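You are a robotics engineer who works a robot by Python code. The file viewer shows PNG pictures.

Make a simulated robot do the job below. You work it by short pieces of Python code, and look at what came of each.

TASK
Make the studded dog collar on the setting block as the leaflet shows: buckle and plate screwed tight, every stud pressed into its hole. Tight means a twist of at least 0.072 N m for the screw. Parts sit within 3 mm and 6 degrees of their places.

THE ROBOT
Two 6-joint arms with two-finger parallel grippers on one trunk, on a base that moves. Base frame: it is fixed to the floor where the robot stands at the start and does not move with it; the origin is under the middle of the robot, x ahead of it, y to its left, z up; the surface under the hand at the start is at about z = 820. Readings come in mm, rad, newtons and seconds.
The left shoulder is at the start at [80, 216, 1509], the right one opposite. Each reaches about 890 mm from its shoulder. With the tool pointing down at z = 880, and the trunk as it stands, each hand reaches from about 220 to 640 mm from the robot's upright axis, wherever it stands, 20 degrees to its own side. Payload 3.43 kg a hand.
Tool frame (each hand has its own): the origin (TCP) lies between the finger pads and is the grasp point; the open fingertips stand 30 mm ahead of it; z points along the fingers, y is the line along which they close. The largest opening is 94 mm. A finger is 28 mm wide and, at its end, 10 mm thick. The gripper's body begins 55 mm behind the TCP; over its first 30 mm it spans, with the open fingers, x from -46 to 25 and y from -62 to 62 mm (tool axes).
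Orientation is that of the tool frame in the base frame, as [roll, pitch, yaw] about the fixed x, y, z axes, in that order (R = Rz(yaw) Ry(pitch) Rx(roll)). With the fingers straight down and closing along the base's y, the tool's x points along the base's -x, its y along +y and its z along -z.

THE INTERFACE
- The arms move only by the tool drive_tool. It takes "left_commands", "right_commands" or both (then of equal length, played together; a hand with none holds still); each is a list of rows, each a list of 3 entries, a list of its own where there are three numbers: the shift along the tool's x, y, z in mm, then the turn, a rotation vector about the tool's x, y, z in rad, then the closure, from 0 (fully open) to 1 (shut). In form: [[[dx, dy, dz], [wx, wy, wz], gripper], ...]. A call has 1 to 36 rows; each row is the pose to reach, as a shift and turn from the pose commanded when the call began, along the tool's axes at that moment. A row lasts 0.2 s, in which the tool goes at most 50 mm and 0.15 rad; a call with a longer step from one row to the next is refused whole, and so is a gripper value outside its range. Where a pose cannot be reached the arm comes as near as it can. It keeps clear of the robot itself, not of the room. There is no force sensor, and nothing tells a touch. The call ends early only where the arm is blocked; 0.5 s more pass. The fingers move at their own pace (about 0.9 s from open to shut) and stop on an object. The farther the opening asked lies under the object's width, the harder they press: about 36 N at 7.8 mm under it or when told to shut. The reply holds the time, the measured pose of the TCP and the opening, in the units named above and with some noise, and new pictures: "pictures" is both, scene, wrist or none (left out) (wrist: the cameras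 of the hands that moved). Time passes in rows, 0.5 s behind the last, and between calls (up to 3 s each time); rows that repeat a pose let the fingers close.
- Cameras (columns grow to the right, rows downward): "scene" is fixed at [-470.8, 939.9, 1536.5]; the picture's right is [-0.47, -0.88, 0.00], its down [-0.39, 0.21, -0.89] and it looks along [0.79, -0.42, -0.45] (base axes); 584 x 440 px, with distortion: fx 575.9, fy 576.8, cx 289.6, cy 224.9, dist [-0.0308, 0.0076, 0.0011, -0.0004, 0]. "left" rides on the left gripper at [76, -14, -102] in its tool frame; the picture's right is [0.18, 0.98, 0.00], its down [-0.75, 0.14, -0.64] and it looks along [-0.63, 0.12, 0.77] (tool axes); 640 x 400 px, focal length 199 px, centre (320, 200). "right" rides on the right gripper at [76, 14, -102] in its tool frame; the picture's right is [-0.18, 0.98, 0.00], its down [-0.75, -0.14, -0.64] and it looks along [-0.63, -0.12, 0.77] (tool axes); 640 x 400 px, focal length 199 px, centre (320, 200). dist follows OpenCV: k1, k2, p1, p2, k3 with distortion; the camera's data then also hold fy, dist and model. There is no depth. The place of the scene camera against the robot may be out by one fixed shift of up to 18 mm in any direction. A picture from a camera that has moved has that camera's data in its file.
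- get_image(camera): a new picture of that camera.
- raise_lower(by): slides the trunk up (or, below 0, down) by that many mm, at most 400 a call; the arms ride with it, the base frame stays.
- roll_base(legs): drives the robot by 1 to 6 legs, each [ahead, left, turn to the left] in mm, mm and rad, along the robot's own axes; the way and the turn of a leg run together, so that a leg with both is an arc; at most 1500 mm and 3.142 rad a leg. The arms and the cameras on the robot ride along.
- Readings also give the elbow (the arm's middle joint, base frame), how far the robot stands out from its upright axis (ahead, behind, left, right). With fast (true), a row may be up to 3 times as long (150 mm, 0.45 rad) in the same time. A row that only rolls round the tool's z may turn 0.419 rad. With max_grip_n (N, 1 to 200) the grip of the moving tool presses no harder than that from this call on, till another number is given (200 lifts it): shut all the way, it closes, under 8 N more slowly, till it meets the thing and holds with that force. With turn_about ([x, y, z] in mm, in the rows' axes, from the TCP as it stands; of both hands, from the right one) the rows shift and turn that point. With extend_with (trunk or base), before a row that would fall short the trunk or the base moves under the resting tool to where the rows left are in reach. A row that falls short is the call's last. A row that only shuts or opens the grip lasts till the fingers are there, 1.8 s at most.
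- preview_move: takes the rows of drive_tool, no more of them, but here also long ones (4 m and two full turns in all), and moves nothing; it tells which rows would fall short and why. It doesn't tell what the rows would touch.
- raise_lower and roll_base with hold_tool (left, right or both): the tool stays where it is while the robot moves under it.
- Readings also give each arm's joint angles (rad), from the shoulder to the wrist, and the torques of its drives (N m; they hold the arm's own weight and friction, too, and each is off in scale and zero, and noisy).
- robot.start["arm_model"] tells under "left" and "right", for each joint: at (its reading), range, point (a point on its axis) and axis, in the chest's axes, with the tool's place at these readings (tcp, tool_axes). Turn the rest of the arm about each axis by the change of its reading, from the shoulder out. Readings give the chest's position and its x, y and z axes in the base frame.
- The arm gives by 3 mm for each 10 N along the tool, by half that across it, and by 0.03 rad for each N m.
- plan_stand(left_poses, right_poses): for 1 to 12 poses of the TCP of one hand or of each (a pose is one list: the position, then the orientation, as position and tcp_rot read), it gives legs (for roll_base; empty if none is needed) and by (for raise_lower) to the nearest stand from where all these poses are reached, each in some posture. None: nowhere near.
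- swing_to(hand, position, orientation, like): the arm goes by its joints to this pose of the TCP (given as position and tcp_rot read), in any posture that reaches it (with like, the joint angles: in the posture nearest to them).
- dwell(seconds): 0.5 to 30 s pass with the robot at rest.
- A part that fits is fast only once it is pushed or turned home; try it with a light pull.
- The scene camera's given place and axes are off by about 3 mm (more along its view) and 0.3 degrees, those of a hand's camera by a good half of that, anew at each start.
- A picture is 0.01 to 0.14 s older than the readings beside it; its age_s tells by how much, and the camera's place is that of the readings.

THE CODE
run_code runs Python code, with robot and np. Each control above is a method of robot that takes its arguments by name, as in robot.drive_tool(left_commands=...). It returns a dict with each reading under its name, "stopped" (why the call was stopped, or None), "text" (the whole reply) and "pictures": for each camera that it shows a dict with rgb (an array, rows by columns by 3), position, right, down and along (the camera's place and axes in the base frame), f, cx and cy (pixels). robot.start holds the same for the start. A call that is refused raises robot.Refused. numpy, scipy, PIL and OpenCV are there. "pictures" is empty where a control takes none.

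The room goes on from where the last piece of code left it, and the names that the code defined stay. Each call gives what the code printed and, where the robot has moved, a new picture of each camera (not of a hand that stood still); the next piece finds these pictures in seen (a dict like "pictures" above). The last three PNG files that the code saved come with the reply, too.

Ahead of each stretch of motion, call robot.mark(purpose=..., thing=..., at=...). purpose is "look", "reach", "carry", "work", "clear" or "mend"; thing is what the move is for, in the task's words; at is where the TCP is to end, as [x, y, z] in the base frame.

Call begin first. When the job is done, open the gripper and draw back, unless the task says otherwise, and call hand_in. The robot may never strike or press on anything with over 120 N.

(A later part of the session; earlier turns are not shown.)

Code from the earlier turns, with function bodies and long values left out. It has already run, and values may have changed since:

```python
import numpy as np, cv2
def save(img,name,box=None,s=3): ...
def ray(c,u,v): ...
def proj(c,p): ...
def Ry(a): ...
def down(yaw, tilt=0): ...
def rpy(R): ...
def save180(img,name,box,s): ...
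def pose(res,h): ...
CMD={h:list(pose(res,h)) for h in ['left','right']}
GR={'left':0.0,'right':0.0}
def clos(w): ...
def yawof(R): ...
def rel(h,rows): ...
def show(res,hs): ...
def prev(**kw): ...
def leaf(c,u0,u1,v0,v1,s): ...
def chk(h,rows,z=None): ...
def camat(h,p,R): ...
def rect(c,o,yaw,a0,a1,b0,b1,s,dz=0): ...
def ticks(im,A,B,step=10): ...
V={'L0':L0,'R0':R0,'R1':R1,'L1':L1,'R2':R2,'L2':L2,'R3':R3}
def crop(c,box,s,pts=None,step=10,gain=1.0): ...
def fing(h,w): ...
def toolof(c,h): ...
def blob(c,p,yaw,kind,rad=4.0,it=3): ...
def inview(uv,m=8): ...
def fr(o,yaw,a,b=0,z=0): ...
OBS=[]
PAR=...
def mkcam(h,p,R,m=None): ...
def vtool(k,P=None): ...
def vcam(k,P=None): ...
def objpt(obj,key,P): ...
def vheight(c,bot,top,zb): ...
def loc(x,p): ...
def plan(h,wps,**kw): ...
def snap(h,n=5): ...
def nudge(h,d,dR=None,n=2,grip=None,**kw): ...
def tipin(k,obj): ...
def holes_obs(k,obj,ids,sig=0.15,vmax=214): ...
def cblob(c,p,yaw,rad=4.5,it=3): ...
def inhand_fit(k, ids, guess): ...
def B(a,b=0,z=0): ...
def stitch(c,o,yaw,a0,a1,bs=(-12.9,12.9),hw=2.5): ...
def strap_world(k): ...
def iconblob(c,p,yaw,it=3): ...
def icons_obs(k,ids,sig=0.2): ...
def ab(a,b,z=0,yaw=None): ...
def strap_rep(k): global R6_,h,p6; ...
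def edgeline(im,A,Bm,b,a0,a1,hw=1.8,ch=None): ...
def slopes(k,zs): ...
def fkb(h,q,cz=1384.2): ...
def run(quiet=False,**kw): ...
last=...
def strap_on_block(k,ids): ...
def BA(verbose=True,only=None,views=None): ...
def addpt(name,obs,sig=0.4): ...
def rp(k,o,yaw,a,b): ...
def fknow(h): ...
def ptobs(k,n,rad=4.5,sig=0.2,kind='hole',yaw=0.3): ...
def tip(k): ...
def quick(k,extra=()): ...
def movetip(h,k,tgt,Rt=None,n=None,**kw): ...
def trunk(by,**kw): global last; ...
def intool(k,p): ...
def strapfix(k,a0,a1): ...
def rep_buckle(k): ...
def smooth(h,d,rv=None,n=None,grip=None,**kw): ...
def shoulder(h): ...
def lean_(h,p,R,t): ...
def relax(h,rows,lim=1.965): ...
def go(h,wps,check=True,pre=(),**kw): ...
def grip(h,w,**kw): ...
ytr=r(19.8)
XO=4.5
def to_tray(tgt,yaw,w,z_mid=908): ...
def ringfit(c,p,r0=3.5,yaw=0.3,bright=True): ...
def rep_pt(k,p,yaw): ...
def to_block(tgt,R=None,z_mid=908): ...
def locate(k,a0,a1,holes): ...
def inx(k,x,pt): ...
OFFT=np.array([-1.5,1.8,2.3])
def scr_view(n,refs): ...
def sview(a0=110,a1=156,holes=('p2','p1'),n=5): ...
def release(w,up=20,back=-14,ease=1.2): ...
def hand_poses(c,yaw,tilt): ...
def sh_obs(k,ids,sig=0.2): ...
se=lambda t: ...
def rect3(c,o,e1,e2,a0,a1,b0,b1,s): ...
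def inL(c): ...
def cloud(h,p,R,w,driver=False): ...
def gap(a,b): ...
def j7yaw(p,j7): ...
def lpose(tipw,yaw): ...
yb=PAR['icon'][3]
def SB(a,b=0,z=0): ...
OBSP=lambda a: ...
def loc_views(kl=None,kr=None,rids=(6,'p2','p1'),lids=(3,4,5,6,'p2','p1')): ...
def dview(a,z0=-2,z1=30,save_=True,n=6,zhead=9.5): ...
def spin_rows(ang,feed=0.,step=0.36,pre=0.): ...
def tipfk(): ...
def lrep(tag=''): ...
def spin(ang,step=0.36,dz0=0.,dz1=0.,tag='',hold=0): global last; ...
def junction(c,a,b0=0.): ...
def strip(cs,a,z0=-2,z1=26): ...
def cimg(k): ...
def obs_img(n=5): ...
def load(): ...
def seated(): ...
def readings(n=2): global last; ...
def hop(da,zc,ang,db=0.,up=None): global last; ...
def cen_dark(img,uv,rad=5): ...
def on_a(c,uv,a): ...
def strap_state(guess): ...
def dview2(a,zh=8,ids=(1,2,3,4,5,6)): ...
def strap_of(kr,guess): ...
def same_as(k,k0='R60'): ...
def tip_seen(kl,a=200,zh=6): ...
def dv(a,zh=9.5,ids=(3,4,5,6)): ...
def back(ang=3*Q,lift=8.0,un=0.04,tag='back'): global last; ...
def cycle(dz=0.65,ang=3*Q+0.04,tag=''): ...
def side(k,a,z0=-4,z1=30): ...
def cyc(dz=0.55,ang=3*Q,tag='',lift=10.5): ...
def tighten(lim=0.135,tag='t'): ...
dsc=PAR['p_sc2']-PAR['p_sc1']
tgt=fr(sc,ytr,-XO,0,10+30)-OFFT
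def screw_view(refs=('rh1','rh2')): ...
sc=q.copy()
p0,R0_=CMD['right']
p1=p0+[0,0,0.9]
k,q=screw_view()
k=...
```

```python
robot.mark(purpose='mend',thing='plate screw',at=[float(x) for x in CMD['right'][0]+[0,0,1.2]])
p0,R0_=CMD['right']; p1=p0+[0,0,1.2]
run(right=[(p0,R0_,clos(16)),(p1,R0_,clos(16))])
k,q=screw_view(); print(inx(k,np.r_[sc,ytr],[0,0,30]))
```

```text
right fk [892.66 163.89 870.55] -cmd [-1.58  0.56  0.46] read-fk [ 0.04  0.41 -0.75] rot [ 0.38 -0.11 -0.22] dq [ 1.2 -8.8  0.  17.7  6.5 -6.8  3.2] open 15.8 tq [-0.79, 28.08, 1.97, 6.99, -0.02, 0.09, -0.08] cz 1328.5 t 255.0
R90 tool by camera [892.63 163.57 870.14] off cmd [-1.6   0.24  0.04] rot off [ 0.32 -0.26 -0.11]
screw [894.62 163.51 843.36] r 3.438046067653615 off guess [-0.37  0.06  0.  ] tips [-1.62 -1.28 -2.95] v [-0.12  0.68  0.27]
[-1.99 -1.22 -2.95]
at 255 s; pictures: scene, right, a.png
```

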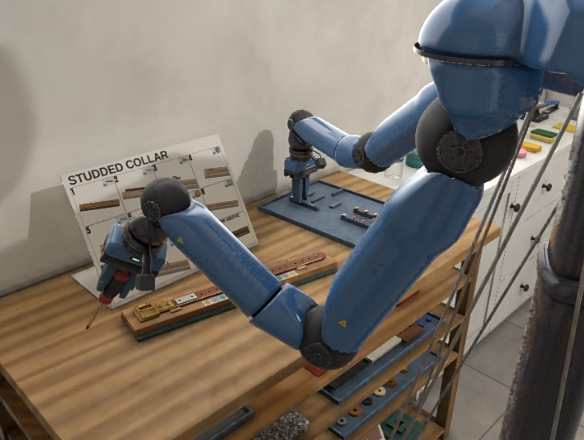

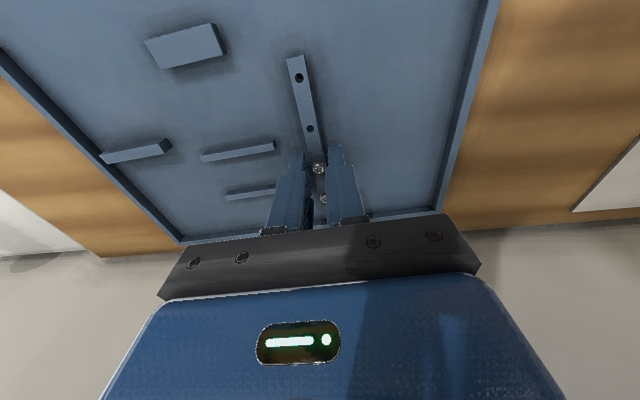

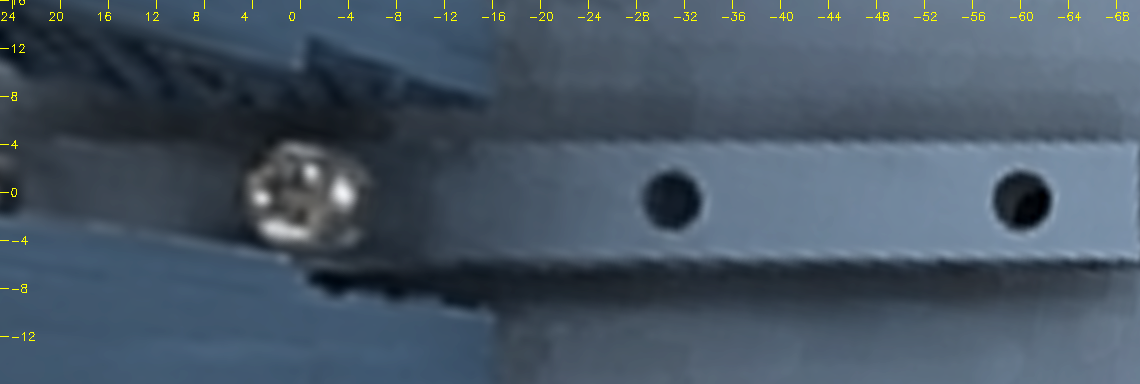

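```python
p0,R0_=CMD['right']; p1=p0+fr(np.zeros(3),ytr,0,0.8,0.8)
robot.mark(purpose='reach',thing='plate screw',at=[float(x) for x in p1])
run(right=[(p1,R0_,GR['right']),(p1,R0_,clos(0))],max_grip_n=20)
kg=snap('right')
for nm in ('rh1','rh2'): ptobs(kg,nm,3.6,0.2)
quick(kg); print(inx(kg,np.r_[sc,ytr],[0,0,30]), 'screw in tool',intool(kg,sc))
if last['right_opening']<9:
    robot.mark(purpose='carry',thing='plate screw',at=[float(x) for x in SB(155,0,35)])
    smooth('right',[0,0,22],n=3)
    k=snap('right'); save(np.hstack([V[x]['rgb'][130:200,285:355] for x in (kg,k)]),'b.png',s=10)
```

```text
right fk [892.97 163.7  871.74] -cmd [-1.54  1.12  0.85] read-fk [ 0.43 -0.6  -0.44] rot [ 0.32 -0.05 -0.11] dq [-0.1 -7.6  0.  16.8  5.5 -8.   2.5] open 7.9 tq [-0.89, 27.75, 1.44, 7.12, -0.04, 0.27, -0.09] cz 1328.5 t 256.1
R91 tool by camera [892.23 163.05 871.92] off cmd [-2.27  0.47  1.03] rot off [ 0.21 -0.19 -0.19]
[-2.24 -0.63 -1.15] screw in tool [-2.24 -0.64 28.86]
right fk [893.21 162.52 894.44] -cmd [-1.29 -0.05  1.54] read-fk [ 0.69 -0.12 -1.54] rot [ 0.32 -0.11 -0.12] dq [ 1.9 -6.8  0.  17.4  5.6 -8.5  1.1] open 7.9 tq [-0.58, 27.98, 1.6, 7.92, -0.12, 0.0, -0.08] cz 1328.5 t 257.2
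R92 tool by camera [892.43 162.6  894.28] off cmd [-2.07  0.02  1.38] rot off [ 0.31 -0.14 -0.13]
at 257 s; pictures: scene, right, b.png
```

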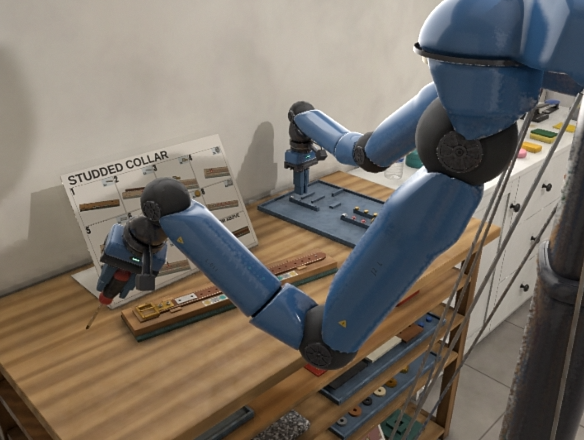

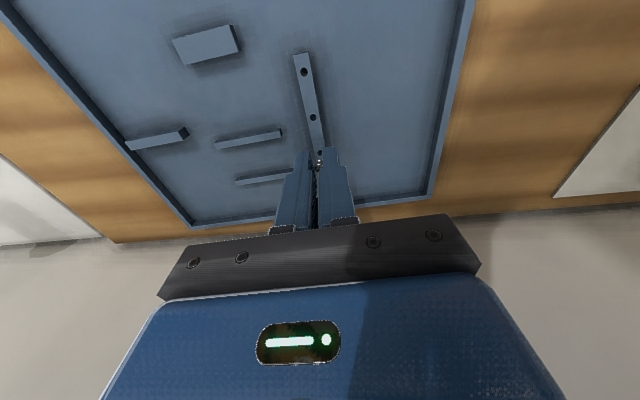

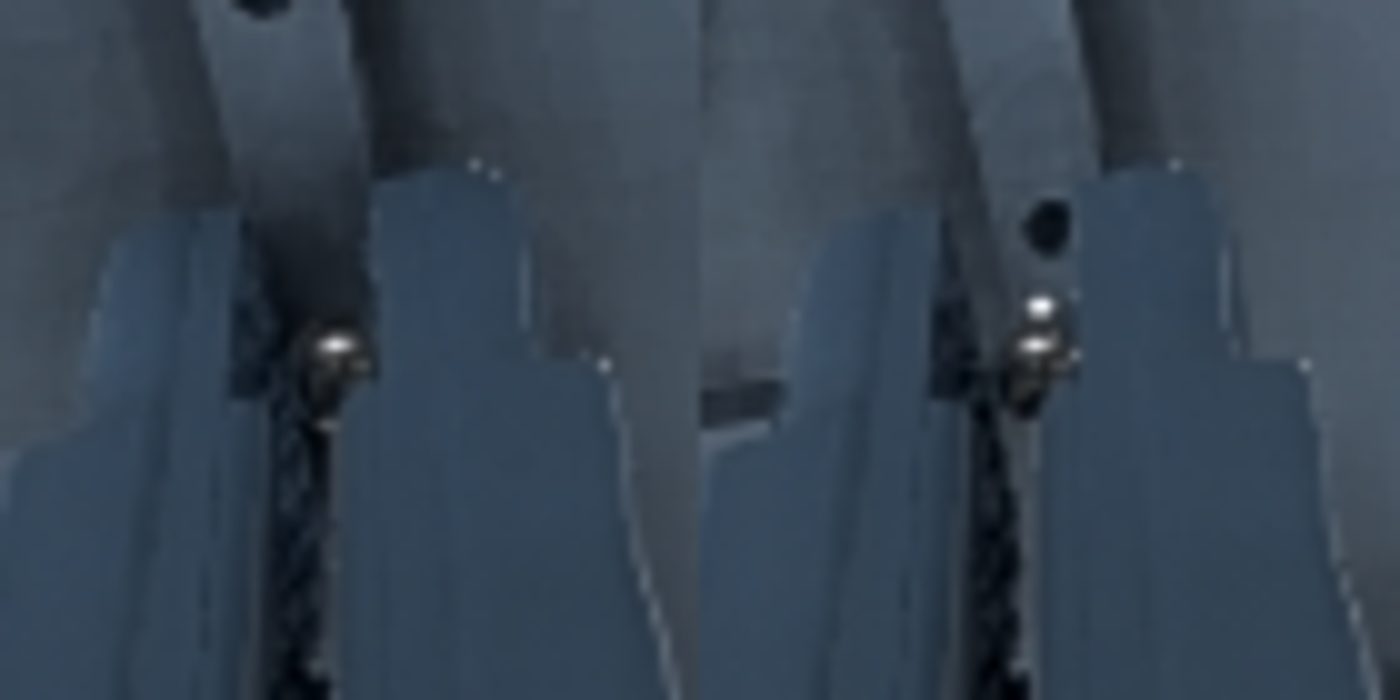

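```python
cc=mkcam('right',np.zeros(3),np.eye(3),PAR['m_right'])
def held(k,y=0,x0=-14,x1=10,z0=20,z1=44,s=18,g=1.8):
    c=dict(cc); c['rgb']=V[k]['rgb']
    im,A,Bm,Pw=rect3(c,[0,0,27.0],np.array([0,-1.,0]),np.array([1.,0,0]),-9,9,-10,12,s*1.3)
    return ticks((im*g).clip(0,255),A,Bm,2)
print([(k,V[k]['open']) for k in V if V[k]['hand']=='right' and V[k]['open']<9])
save(np.hstack([held(k) for k in ('R26','R35',k)]),'a.png',s=1)
print(intool('R25',PAR['p_sc1']),intool('R34',PAR['p_sc2']))
```

```text
Traceback (most recent call last):
  File "code153", line 6, in <module>
    print([(k,V[k]['open']) for k in V if V[k]['hand']=='right' and V[k]['open']<9])
                                                                    ~~~~^^^^^^^^
KeyError: 'open'
at 257 s; pictures: none, as the robot has not moved
```

```python
print([(k_,V[k_].get('open')) for k_ in V if V[k_]['hand']=='right' and V[k_].get('open',99)<9])
save(np.hstack([held(k_) for k_ in ('R26','R35',k)]),'a.png',s=1)
print(intool('R25',PAR['p_sc1']),intool('R34',PAR['p_sc2']))
for zz,xx in ((27,-2.75),(37.7,-2.75),(28.4,-2.3),(39.1,-2.3)):
    o,d=ray(cc,*proj(cc,[xx,-0.2,zz])); print(zz,o+d*(27-o[2])/d[2])
```

```text
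[('R25', 7.9), ('R26', 8.0), ('R27', 7.9), ('R28', 7.9), ('R29', 8.0), ('R30', 7.9), ('R35', 8.3), ('R36', 8.2), ('R37', 8.2), ('R38', 8.2), ('R39', 8.2), ('R91', 7.9), ('R92', 7.9)]
[-3.91  0.46 26.29] [-2.72  0.23 26.45]
27 [-2.75 -0.2  27.  ]
37.7 [ 3.17  0.9  27.  ]
28.4 [-1.48 -0.05 27.  ]
39.1 [ 4.29  1.03 27.  ]
at 257 s; pictures: a.png
```

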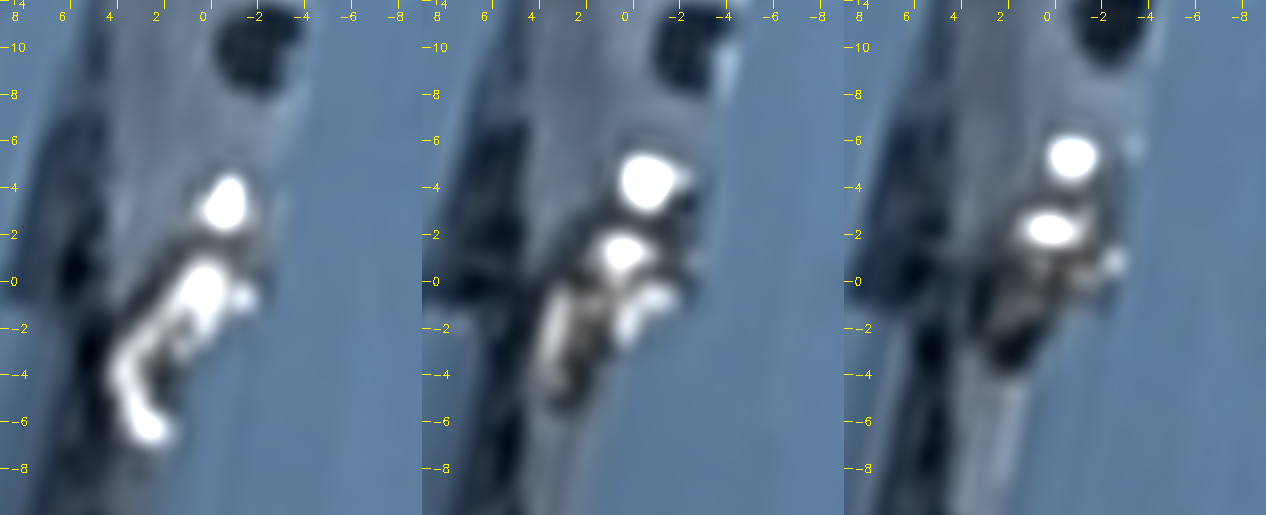

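```python
STIP=np.array([-2.3,-0.2,39.1]); OFFB2=np.array([-1.9,1.6,4.0])
tgt=SB(157.5,-0.1,6)-down(yb)@STIP-OFFB2
go('right',to_block(tgt))
def pview(a0=60,a1=118,holes=(4,5,6),a=157.5):
    k=snap('right'); x=locate(k,a0,a1,holes); t=inx(k,x,STIP); c=vcam(k); print('tip',t)
    if a>140: print('plate hole p2',loc(x,blob(c,fr(x[:3],x[3],129.5,0,2),x[3],'hole',4.5)[1]))
    save((ticks(*rect(c,fr(x[:3],x[3],0,0,2),x[3],a-36,a+20,-14,14,20)[:3],2)*1.5).clip(0,255),'a.png',s=1); return k,x,t
k,x,t=pview()
```

```text
lean [0, 0, 2, 5, 8, 9, 10, 11, 11, 10, 10, 9, 8, 5, 2, 0, 0, 0]
right fk [539.97 649.98 895.91] -cmd [0.47 0.8  4.19] read-fk [ 1.03 -0.68 -1.31] rot [ 0.32 -0.15  0.08] dq [ 0.1  0.3  0.  12.7 -0.1 -6.7 -1.6] open 7.9 tq [0.03, 26.42, 1.63, 7.52, 0.05, 0.32, -0.07] cz 1328.5 t 261.2
R93 tool by camera [539.85 650.88 894.62] off cmd [0.35 1.69 2.91] rot off [ 0.23 -0.08  0.05]
R93 strap z 849.47 yaw 95.17 hole resid [[-0.05, -0.06], [0.01, 0.02], [0.04, 0.02]]
tip [157.06   1.32   6.06]
plate hole p2 [129.47  -0.34   2.  ]
at 261 s; pictures: scene, right, a.png
```

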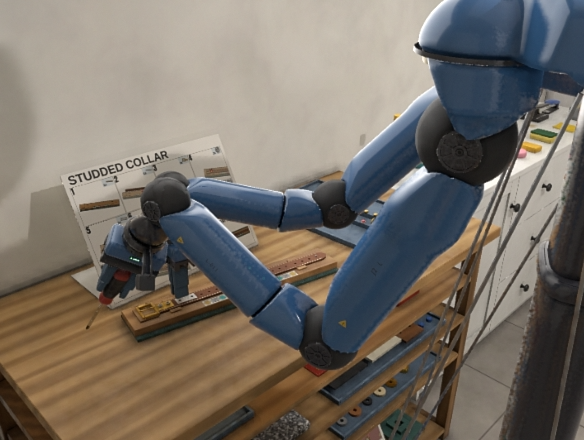

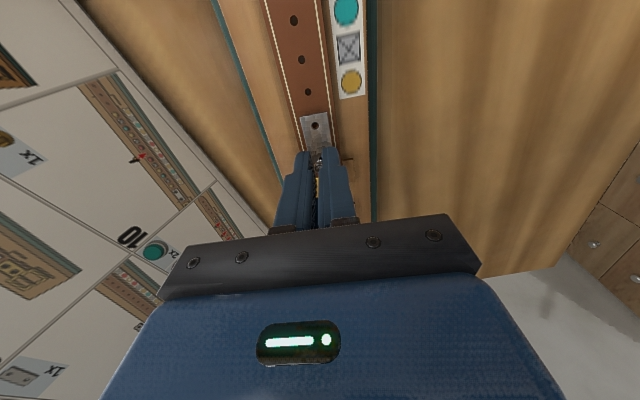

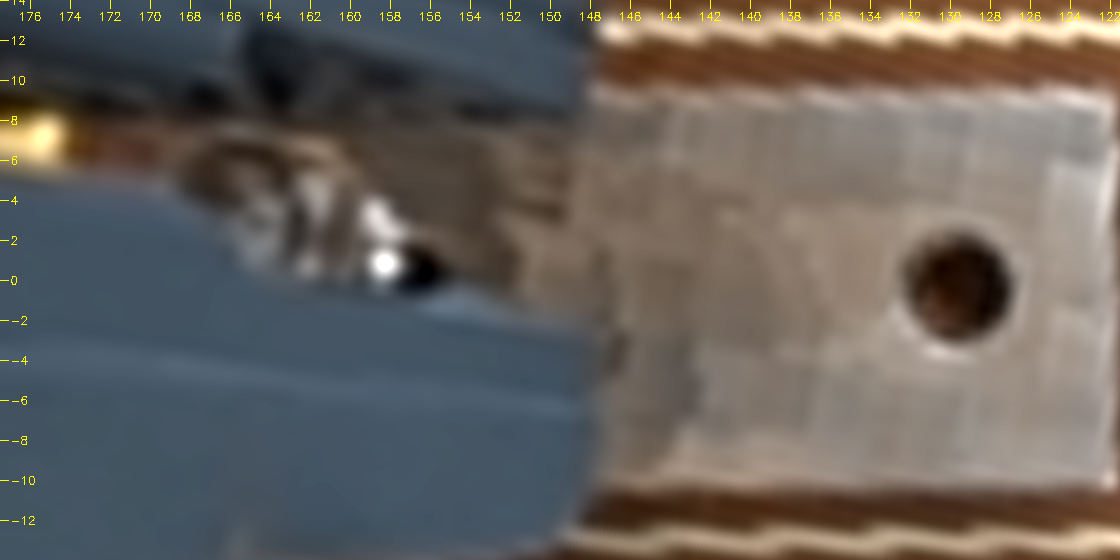

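```python
smooth('right',ab(157.5-t[0],-0.15-t[1],-3.0),n=2)
k,x,t=pview()
```

```text
right fk [537.46 649.97 893.  ] -cmd [-0.54  0.49  4.28] read-fk [ 1.54  1.13 -0.4 ] rot [ 0.27 -0.13 -0.03] dq [-1.2 -1.5  0.  16.1 -0.1 -9.4  1.8] open 7.9 tq [-0.92, 27.06, 1.93, 7.35, -0.07, 0.26, -0.12] cz 1328.5 t 262.0
R94 tool by camera [537.16 650.25 893.6 ] off cmd [-0.84  0.77  4.88] rot off [ 0.28 -0.16  0.  ]
R94 strap z 850.64 yaw 95.15 hole resid [[-0.03, -0.1], [-0.0, 0.05], [0.03, -0.02]]
tip [157.82  -0.56   3.87]
plate hole p2 [129.41  -0.53   2.  ]
at 262 s; pictures: scene, a.png
```

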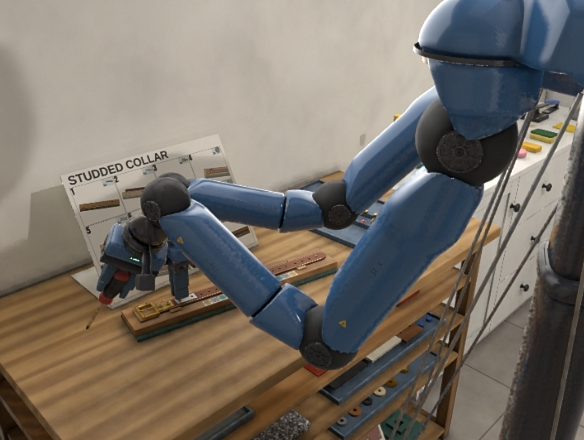

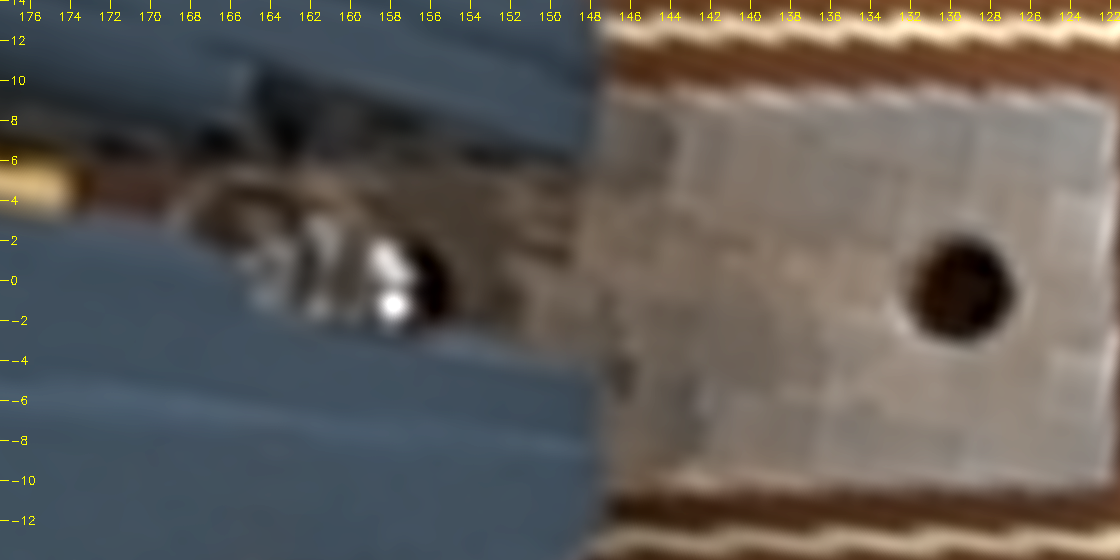

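```python
smooth('right',ab(-0.2,0.3,-5.8),n=3)
k,x,t=pview()
```

```text
right fk [537.5  650.05 887.02] -cmd [-0.82  0.74  4.1 ] read-fk [ 0.3   1.25 -2.42] rot [ 0.22 -0.11 -0.03] dq [-1.9 -0.7  0.  14.2 -0.1 -9.2  2.4] open 7.9 tq [-0.85, 26.7, 1.53, 7.17, -0.06, 0.57, -0.1] cz 1328.5 t 263.0
R95 tool by camera [536.91 650.62 887.78] off cmd [-1.4   1.3   4.87] rot off [ 0.2  -0.08  0.01]
R95 strap z 851.01 yaw 95.26 hole resid [[-0.0, 0.01], [0.04, 0.07], [-0.03, 0.1]]
tip [157.59   0.26  -2.32]
plate hole p2 [129.22  -0.02   2.  ]
at 263 s; pictures: scene, right, a.png
```

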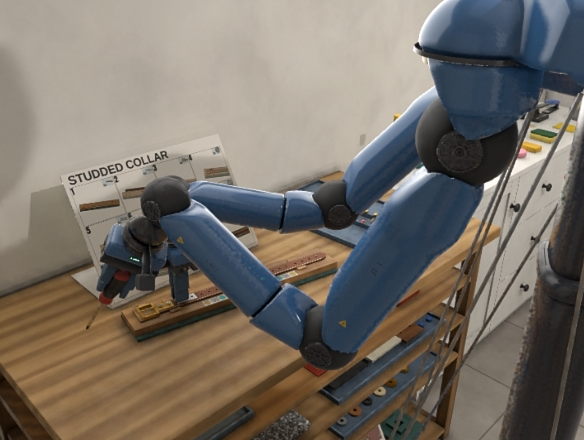

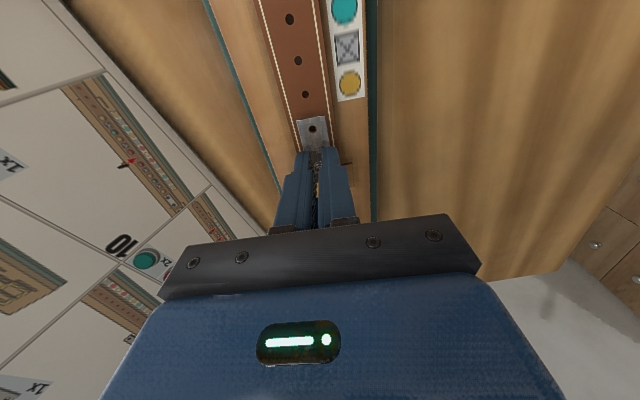

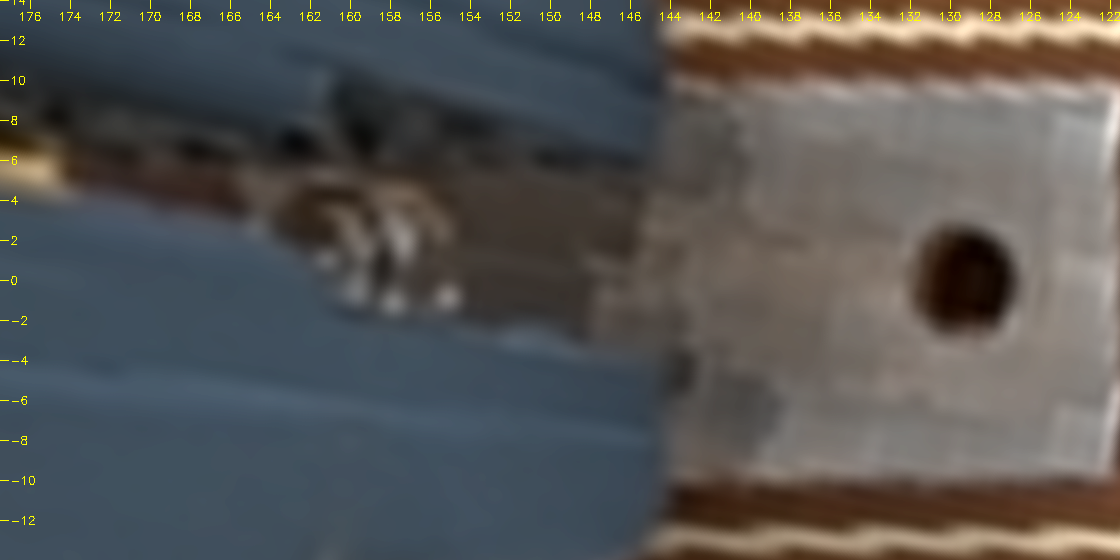

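```python
robot.mark(purpose='clear',thing='plate screw',at=[float(x) for x in CMD['right'][0]+ab(-14,0,20)])
release(20,ease=0.0)
k=snap('right'); x=locate(k,50,115,(4,5,6)); c=vcam(k)
print('plate hole p2',loc(x,blob(c,fr(x[:3],x[3],129.5,0,2),x[3],'hole',4.5)[1]))
for z in (8.4,9.4): print(loc(x,ringfit(c,fr(x[:3],x[3],157.4,0,z))[1]))
save((ticks(*rect(c,fr(x[:3],x[3],0,0,2),x[3],115,195,-14,14,15)[:3],4)*1.5).clip(0,255),'a.png',s=1)
```

```text
right fk [539.23 636.02 906.42] -cmd [-0.35  0.65  3.51] read-fk [ 0.37  0.18 -0.42] rot [ 0.32 -0.03 -0.  ] dq [-0.4 -0.1  0.  11.3  1.9 -6.   0.9] open 19.8 tq [-0.42, 25.06, 1.62, 7.04, -0.05, 0.0, -0.08] cz 1328.5 t 265.1
R96 tool by camera [539.77 635.91 906.39] off cmd [0.19 0.54 3.47] rot off [ 0.2  -0.12 -0.05]
R96 strap z 850.02 yaw 95.12 hole resid [[-0.04, -0.01], [0.02, -0.01], [0.02, 0.01]]
plate hole p2 [129.26  -0.07   2.  ]
[157.73   0.26   8.4 ]
[157.11   0.17   9.4 ]
at 265 s; pictures: scene, right, a.png
```

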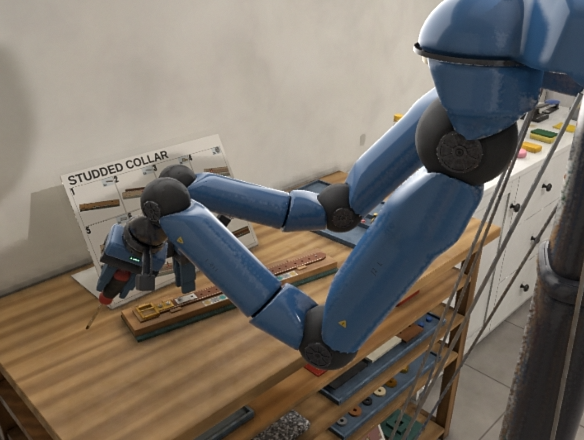

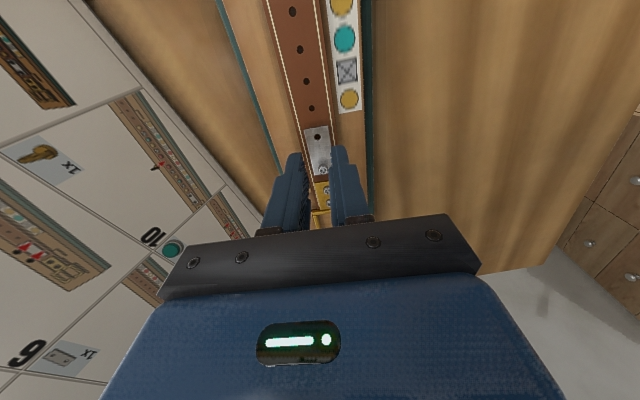

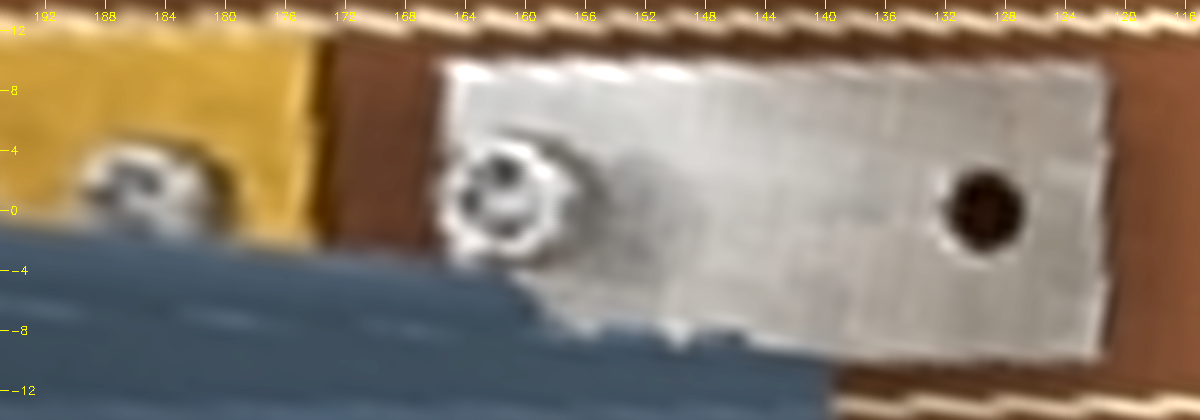

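```python
PAR['p_rh3']=np.r_[(PAR['p_sc2']+dsc)[:2],839.7]
sc=PAR['p_sc2']+2*dsc
OFFT2=np.array([-3.0,-0.6,2.3])
tgt=fr(sc,ytr,-XO,0,7+30)-OFFT2
robot.mark(purpose='reach',thing='second plate screw',at=[float(x) for x in fr(sc,ytr,-XO,0,27)])
go('right',to_tray(tgt,ytr,20))
k,q=screw_view(('rh1','rh2','rh3'))
```

```text
lean [0, 1, 3, 6, 8, 9, 10, 10, 11, 11, 10, 9, 8, 5, 2, 0, 0, 0, 0]
right fk [919.99 171.95 880.05] -cmd [-2.08 -1.27  1.99] read-fk [ 0.11 -0.15 -0.75] rot [ 0.53  0.03 -0.35] dq [  4.9 -15.8   0.   37.2   9.2 -21.3   1.1] open 19.8 tq [-1.09, 29.33, 1.64, 7.96, -0.11, 0.18, -0.1] cz 1328.5 t 269.3
R97 tool by camera [920.35 172.38 879.1 ] off cmd [-1.73 -0.84  1.04] rot off [ 0.39 -0.01 -0.36]
screw [923.11 174.09 843.36] r 3.821006660152431 off guess [-0.2  -0.01  0.  ] tips [-3.92  0.37  7.19] v [-0.79 -0.17  1.45]
at 269 s; pictures: scene, right, a.png
```

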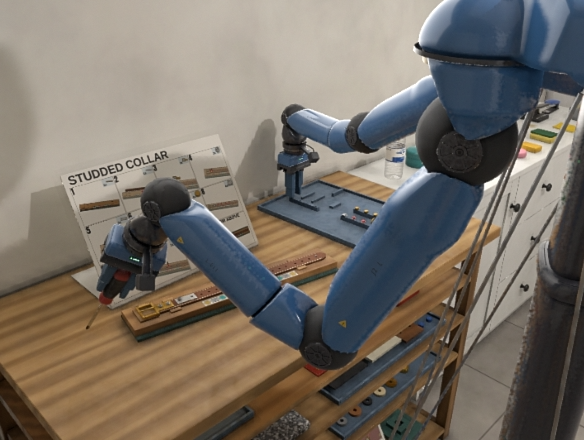

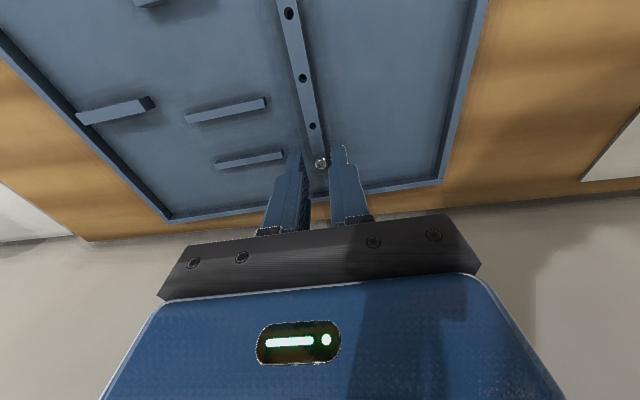

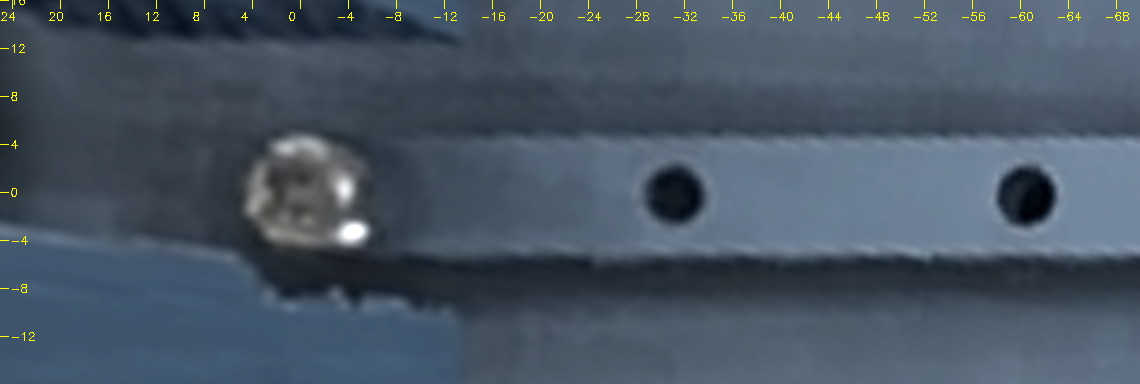

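```python
smooth('right',fr(np.zeros(3),ytr,-0.3,0.2,-9.4),n=3)
k,q=screw_view(('rh1','rh2','rh3')); print(inx(k,np.r_[sc,ytr],[0,0,30]))
```

```text
right fk [920.47 172.6  870.8 ] -cmd [-1.39 -0.33  2.14] read-fk [-1.07  0.3  -2.4 ] rot [ 0.54 -0.2  -0.31] dq [  3.4 -18.7   0.   43.6   9.2 -20.8   1.5] open 19.8 tq [-0.59, 29.21, 1.62, 7.51, -0.05, 0.21, -0.04] cz 1328.5 t 270.4
R98 tool by camera [919.36 173.41 869.59] off cmd [-2.5   0.48  0.93] rot off [ 0.4  -0.15 -0.2 ]
screw [922.71 174.32 843.36] r 3.513857765629252 off guess [-0.5  -0.37  0.  ] tips [-3.26 -0.38 -2.98] v [ 0.08 -0.04  0.79]
[-3.76 -0.75 -2.98]
at 270 s; pictures: scene, right, a.png
```

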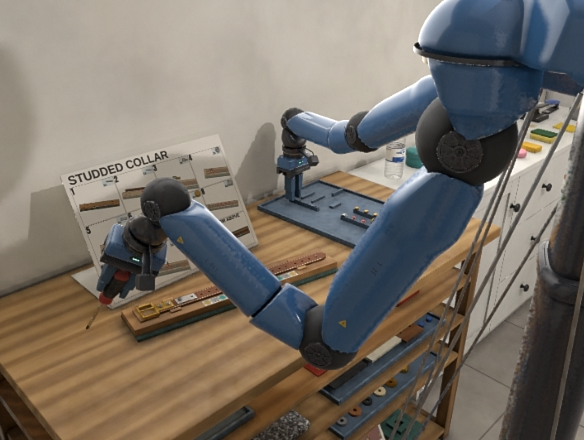

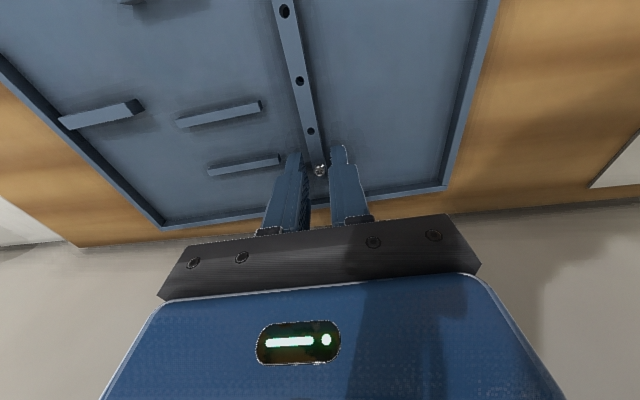

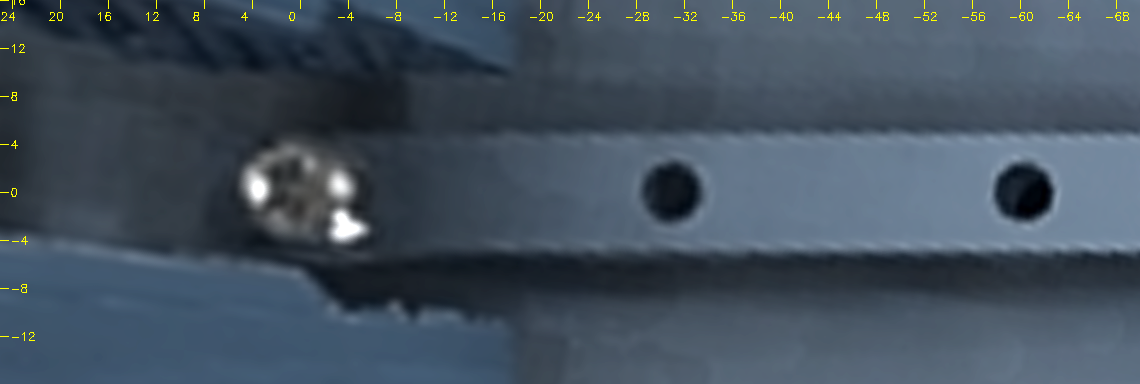

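```python
p0,R0_=CMD['right']; p1=p0+fr(np.zeros(3),ytr,0,0.3,1.7)
run(right=[(p1,R0_,GR['right']),(p1,R0_,clos(0))],max_grip_n=20)
kg=snap('right')
for nm in ('rh1','rh2','rh3'): ptobs(kg,nm,3.6,0.2)
quick(kg); print(inx(kg,np.r_[sc,ytr],[0,0,30]), 'screw in tool',intool(kg,sc))
if last['right_opening']<9:
    robot.mark(purpose='carry',thing='second plate screw',at=[float(x) for x in SB(126,0,35)])
    smooth('right',[0,0,22],n=3)
    k=snap('right'); save(np.hstack([held(k_) for k_ in ('R35','R92',k)]),'a.png',s=1)
```

```text
right fk [919.96 171.95 871.76] -cmd [-2.   -0.7   1.41] read-fk [ 0.04 -0.65 -1.96] rot [ 0.53 -0.09 -0.25] dq [  4.  -18.9   0.   41.6   9.2 -20.6  -0. ] open 8.0 tq [-0.12, 29.29, 1.59, 7.43, -0.18, 0.21, -0.07] cz 1328.5 t 272.1
R99 tool by camera [919.99 170.98 871.77] off cmd [-1.97 -1.66  1.41] rot off [ 0.4  -0.06 -0.15]
[-4.08  0.3  -1.37] screw in tool [-4.09  0.32 28.64]
right fk [920.76 173.45 893.81] -cmd [-1.2   0.8   1.45] read-fk [ 0.74 -0.45 -0.91] rot [ 0.42 -0.09 -0.21] dq [  1.   -9.7   0.   23.5   7.2 -11.7   3. ] open 8.0 tq [-0.29, 29.91, 1.77, 7.22, -0.02, 0.17, -0.12] cz 1328.5 t 273.0
R100 tool by camera [919.89 173.1  892.  ] off cmd [-2.07  0.45 -0.36] rot off [ 0.22 -0.11 -0.2 ]
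at 273 s; pictures: scene, right, a.png
```

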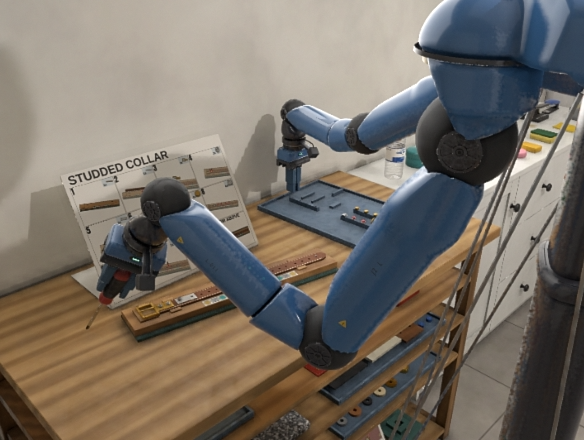

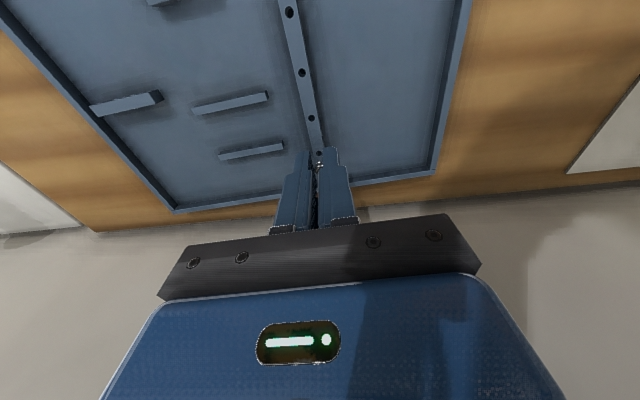

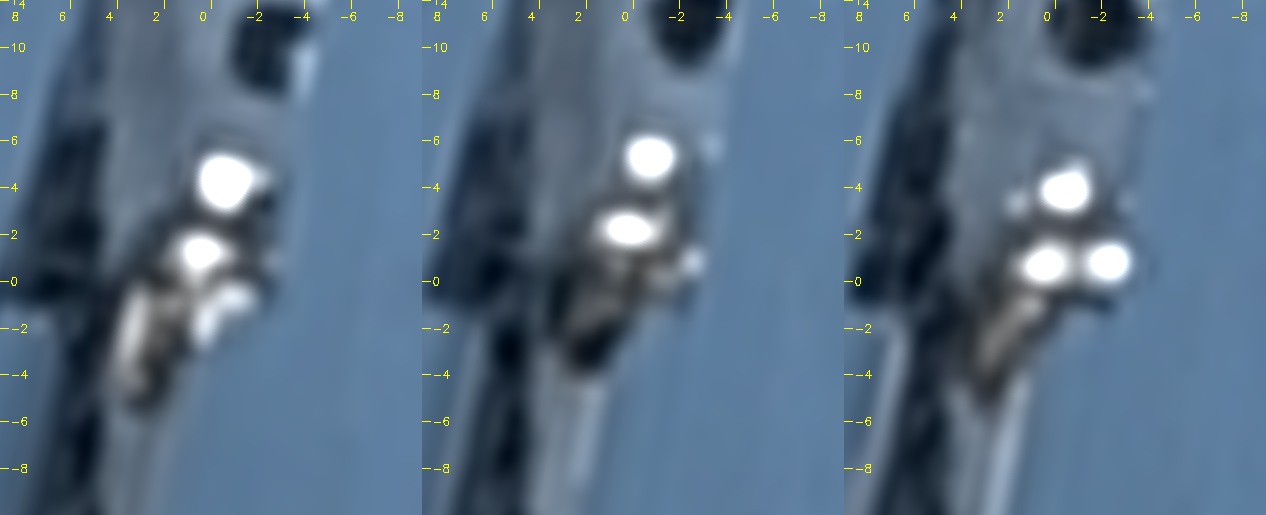

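```python
STIP=np.array([-3.85,-0.2,39.0]); OFFB2=np.array([-0.8,1.3,4.1])
tgt=SB(129.35,0,5)-down(yb)@STIP-OFFB2
go('right',to_block(tgt))
k,x,t=pview(40,112,(3,4,5,6),129.4)
```

```text
lean [0, 0, 1, 3, 6, 8, 9, 10, 11, 10, 10, 10, 9, 7, 4, 1, 0, 0]
right fk [539.38 621.09 893.37] -cmd [-1.8   1.18  2.86] read-fk [ 1.82  0.91 -0.57] rot [ 0.32 -0.04  0.23] dq [-3.2 -1.   0.  10.9  1.9 -4.5 -0.2] open 8.0 tq [-0.12, 24.83, 1.59, 7.41, 0.12, 0.25, -0.04] cz 1328.5 t 277.0
R101 tool by camera [541.29 621.61 893.95] off cmd [0.11 1.7  3.43] rot off [ 0.25 -0.11  0.14]
R101 strap z 850.63 yaw 95.12 hole resid [[0.0, 0.03], [-0.01, -0.06], [-0.01, -0.04], [0.02, 0.08]]
tip [130.19  -0.09   4.33]
at 277 s; pictures: scene, right, a.png
```

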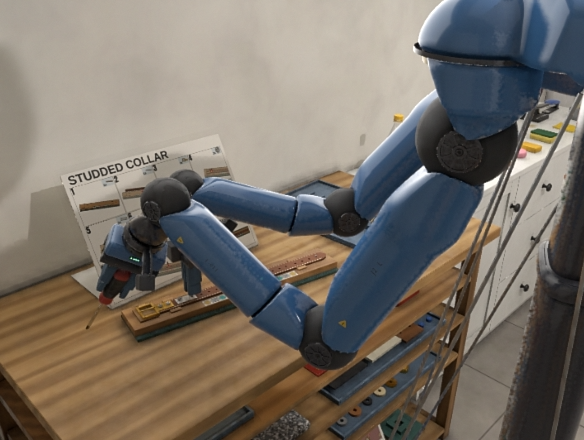

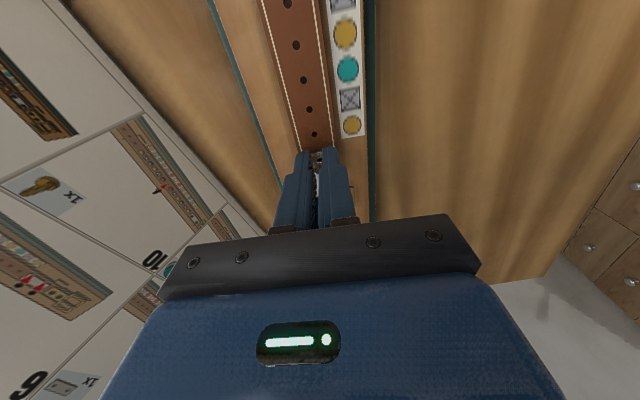

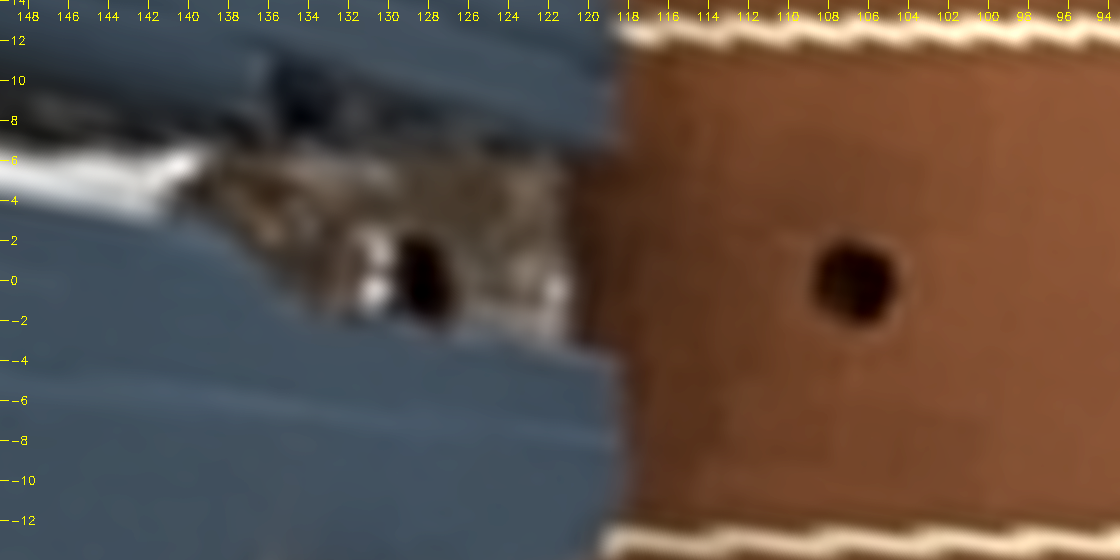

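```python
p0,R0_=CMD['right']; g=GR['right']
run(right=[(p0+ab(-0.9,0,z),R0_,g) for z in (-0.6,-2.2,-4.6,-6.4)])
k,x,t=pview(40,112,(3,4,5,6),129.4)
```

```text
right fk [541.7  618.88 888.  ] -cmd [ 0.44 -0.14  3.89] read-fk [1.   1.82 0.5 ] rot [ 0.44 -0.04  0.13] dq [ 1.9 -2.6  0.  16.7  2.9 -6.9 -3.4] open 8.0 tq [1.0, 24.1, 1.6, 7.06, -0.42, -0.23, -0.08] cz 1328.5 t 278.5
R102 tool by camera [541.66 620.57 887.25] off cmd [0.4  1.55 3.13] rot off [ 0.4  -0.12  0.1 ]
R102 strap z 849.42 yaw 95.03 hole resid [[-0.03, 0.02], [0.01, 0.02], [0.02, -0.03], [-0.01, 0.07]]
tip [129.15   0.22  -1.15]
at 279 s; pictures: scene, right, a.png
```

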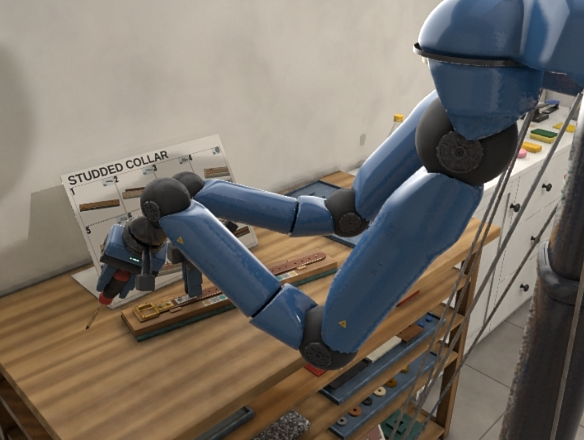

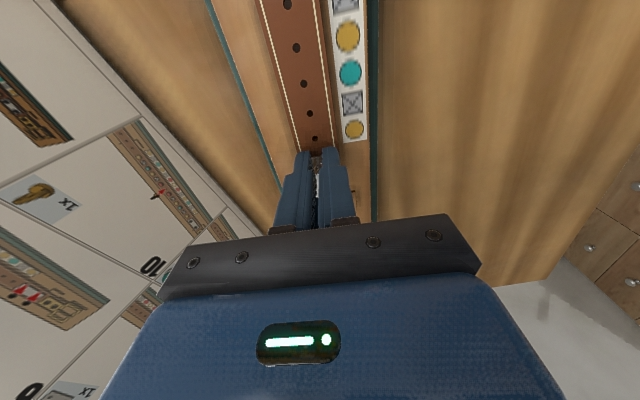

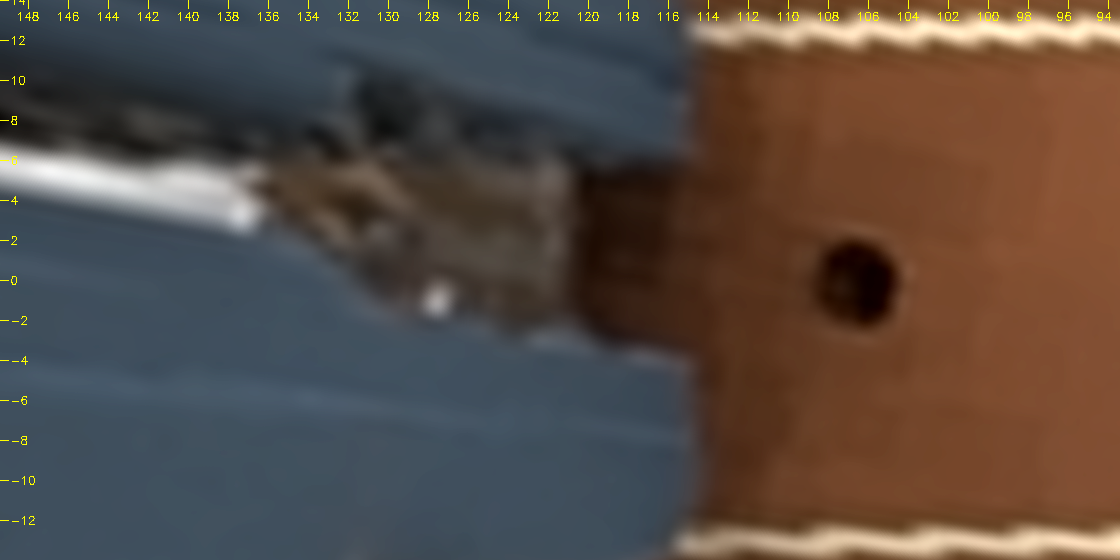

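```python
smooth('right',ab(0,0.5,-1.2),n=1)
k,x,t=pview(40,112,(3,4,5,6),129.4)
if t[2]<-1.3:
    robot.mark(purpose='clear',thing='second plate screw',at=[float(x) for x in CMD['right'][0]+ab(-14,0,20)])
    release(20,ease=0.3)
    k=snap('right'); x=locate(k,30,100,(2,3,4,5,6)); c=vcam(k)
    for z in (8.4,9.4): print(loc(x,ringfit(c,fr(x[:3],x[3],129.4,0,z))[1]))
    save((ticks(*rect(c,fr(x[:3],x[3],0,0,2),x[3],100,180,-14,14,15)[:3],4)*1.5).clip(0,255),'a.png',s=1)
```

```text
right fk [540.86 619.63 887.37] -cmd [-0.9   0.57  4.46] read-fk [ 1.14  0.97 -1.37] rot [ 0.5  -0.06  0.13] dq [-0.9 -2.9  0.  19.   2.9 -7.9 -0.6] open 8.0 tq [0.36, 23.25, 1.82, 7.19, -0.33, -0.61, -0.13] cz 1329.8 t 279.1
R103 tool by camera [541.23 619.58 887.43] off cmd [-0.53  0.51  4.52] rot off [ 0.45 -0.17  0.12]
R103 strap z 851.49 yaw 95.06 hole resid [[-0.02, -0.04], [0.06, -0.02], [0.0, 0.01], [-0.05, 0.01]]
tip [129.51   0.03  -3.02]
right fk [542.76 604.28 906.7 ] -cmd [-0.26 -0.84  3.49] read-fk [-0.86 -0.28 -0.9 ] rot [ 0.39 -0.02 -0.49] dq [ 1.4 -3.9  0.  17.9  3.  -7.7  8.2] open 19.8 tq [-0.42, 24.56, 1.67, 7.23, -0.06, 0.16, -0.07] cz 1328.9 t 281.9
R104 tool by camera [541.89 604.53 907.42] off cmd [-1.13 -0.59  4.21] rot off [ 0.46  0.02 -0.33]
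R104 strap z 850.51 yaw 95.14 hole resid [[-0.07, 0.06], [0.04, -0.01], [-0.0, 0.04], [0.02, 0.0], [0.01, -0.01]]
[130.63   0.46   8.4 ]
[130.03   0.35   9.4 ]
at 282 s; pictures: scene, right, a.png
```

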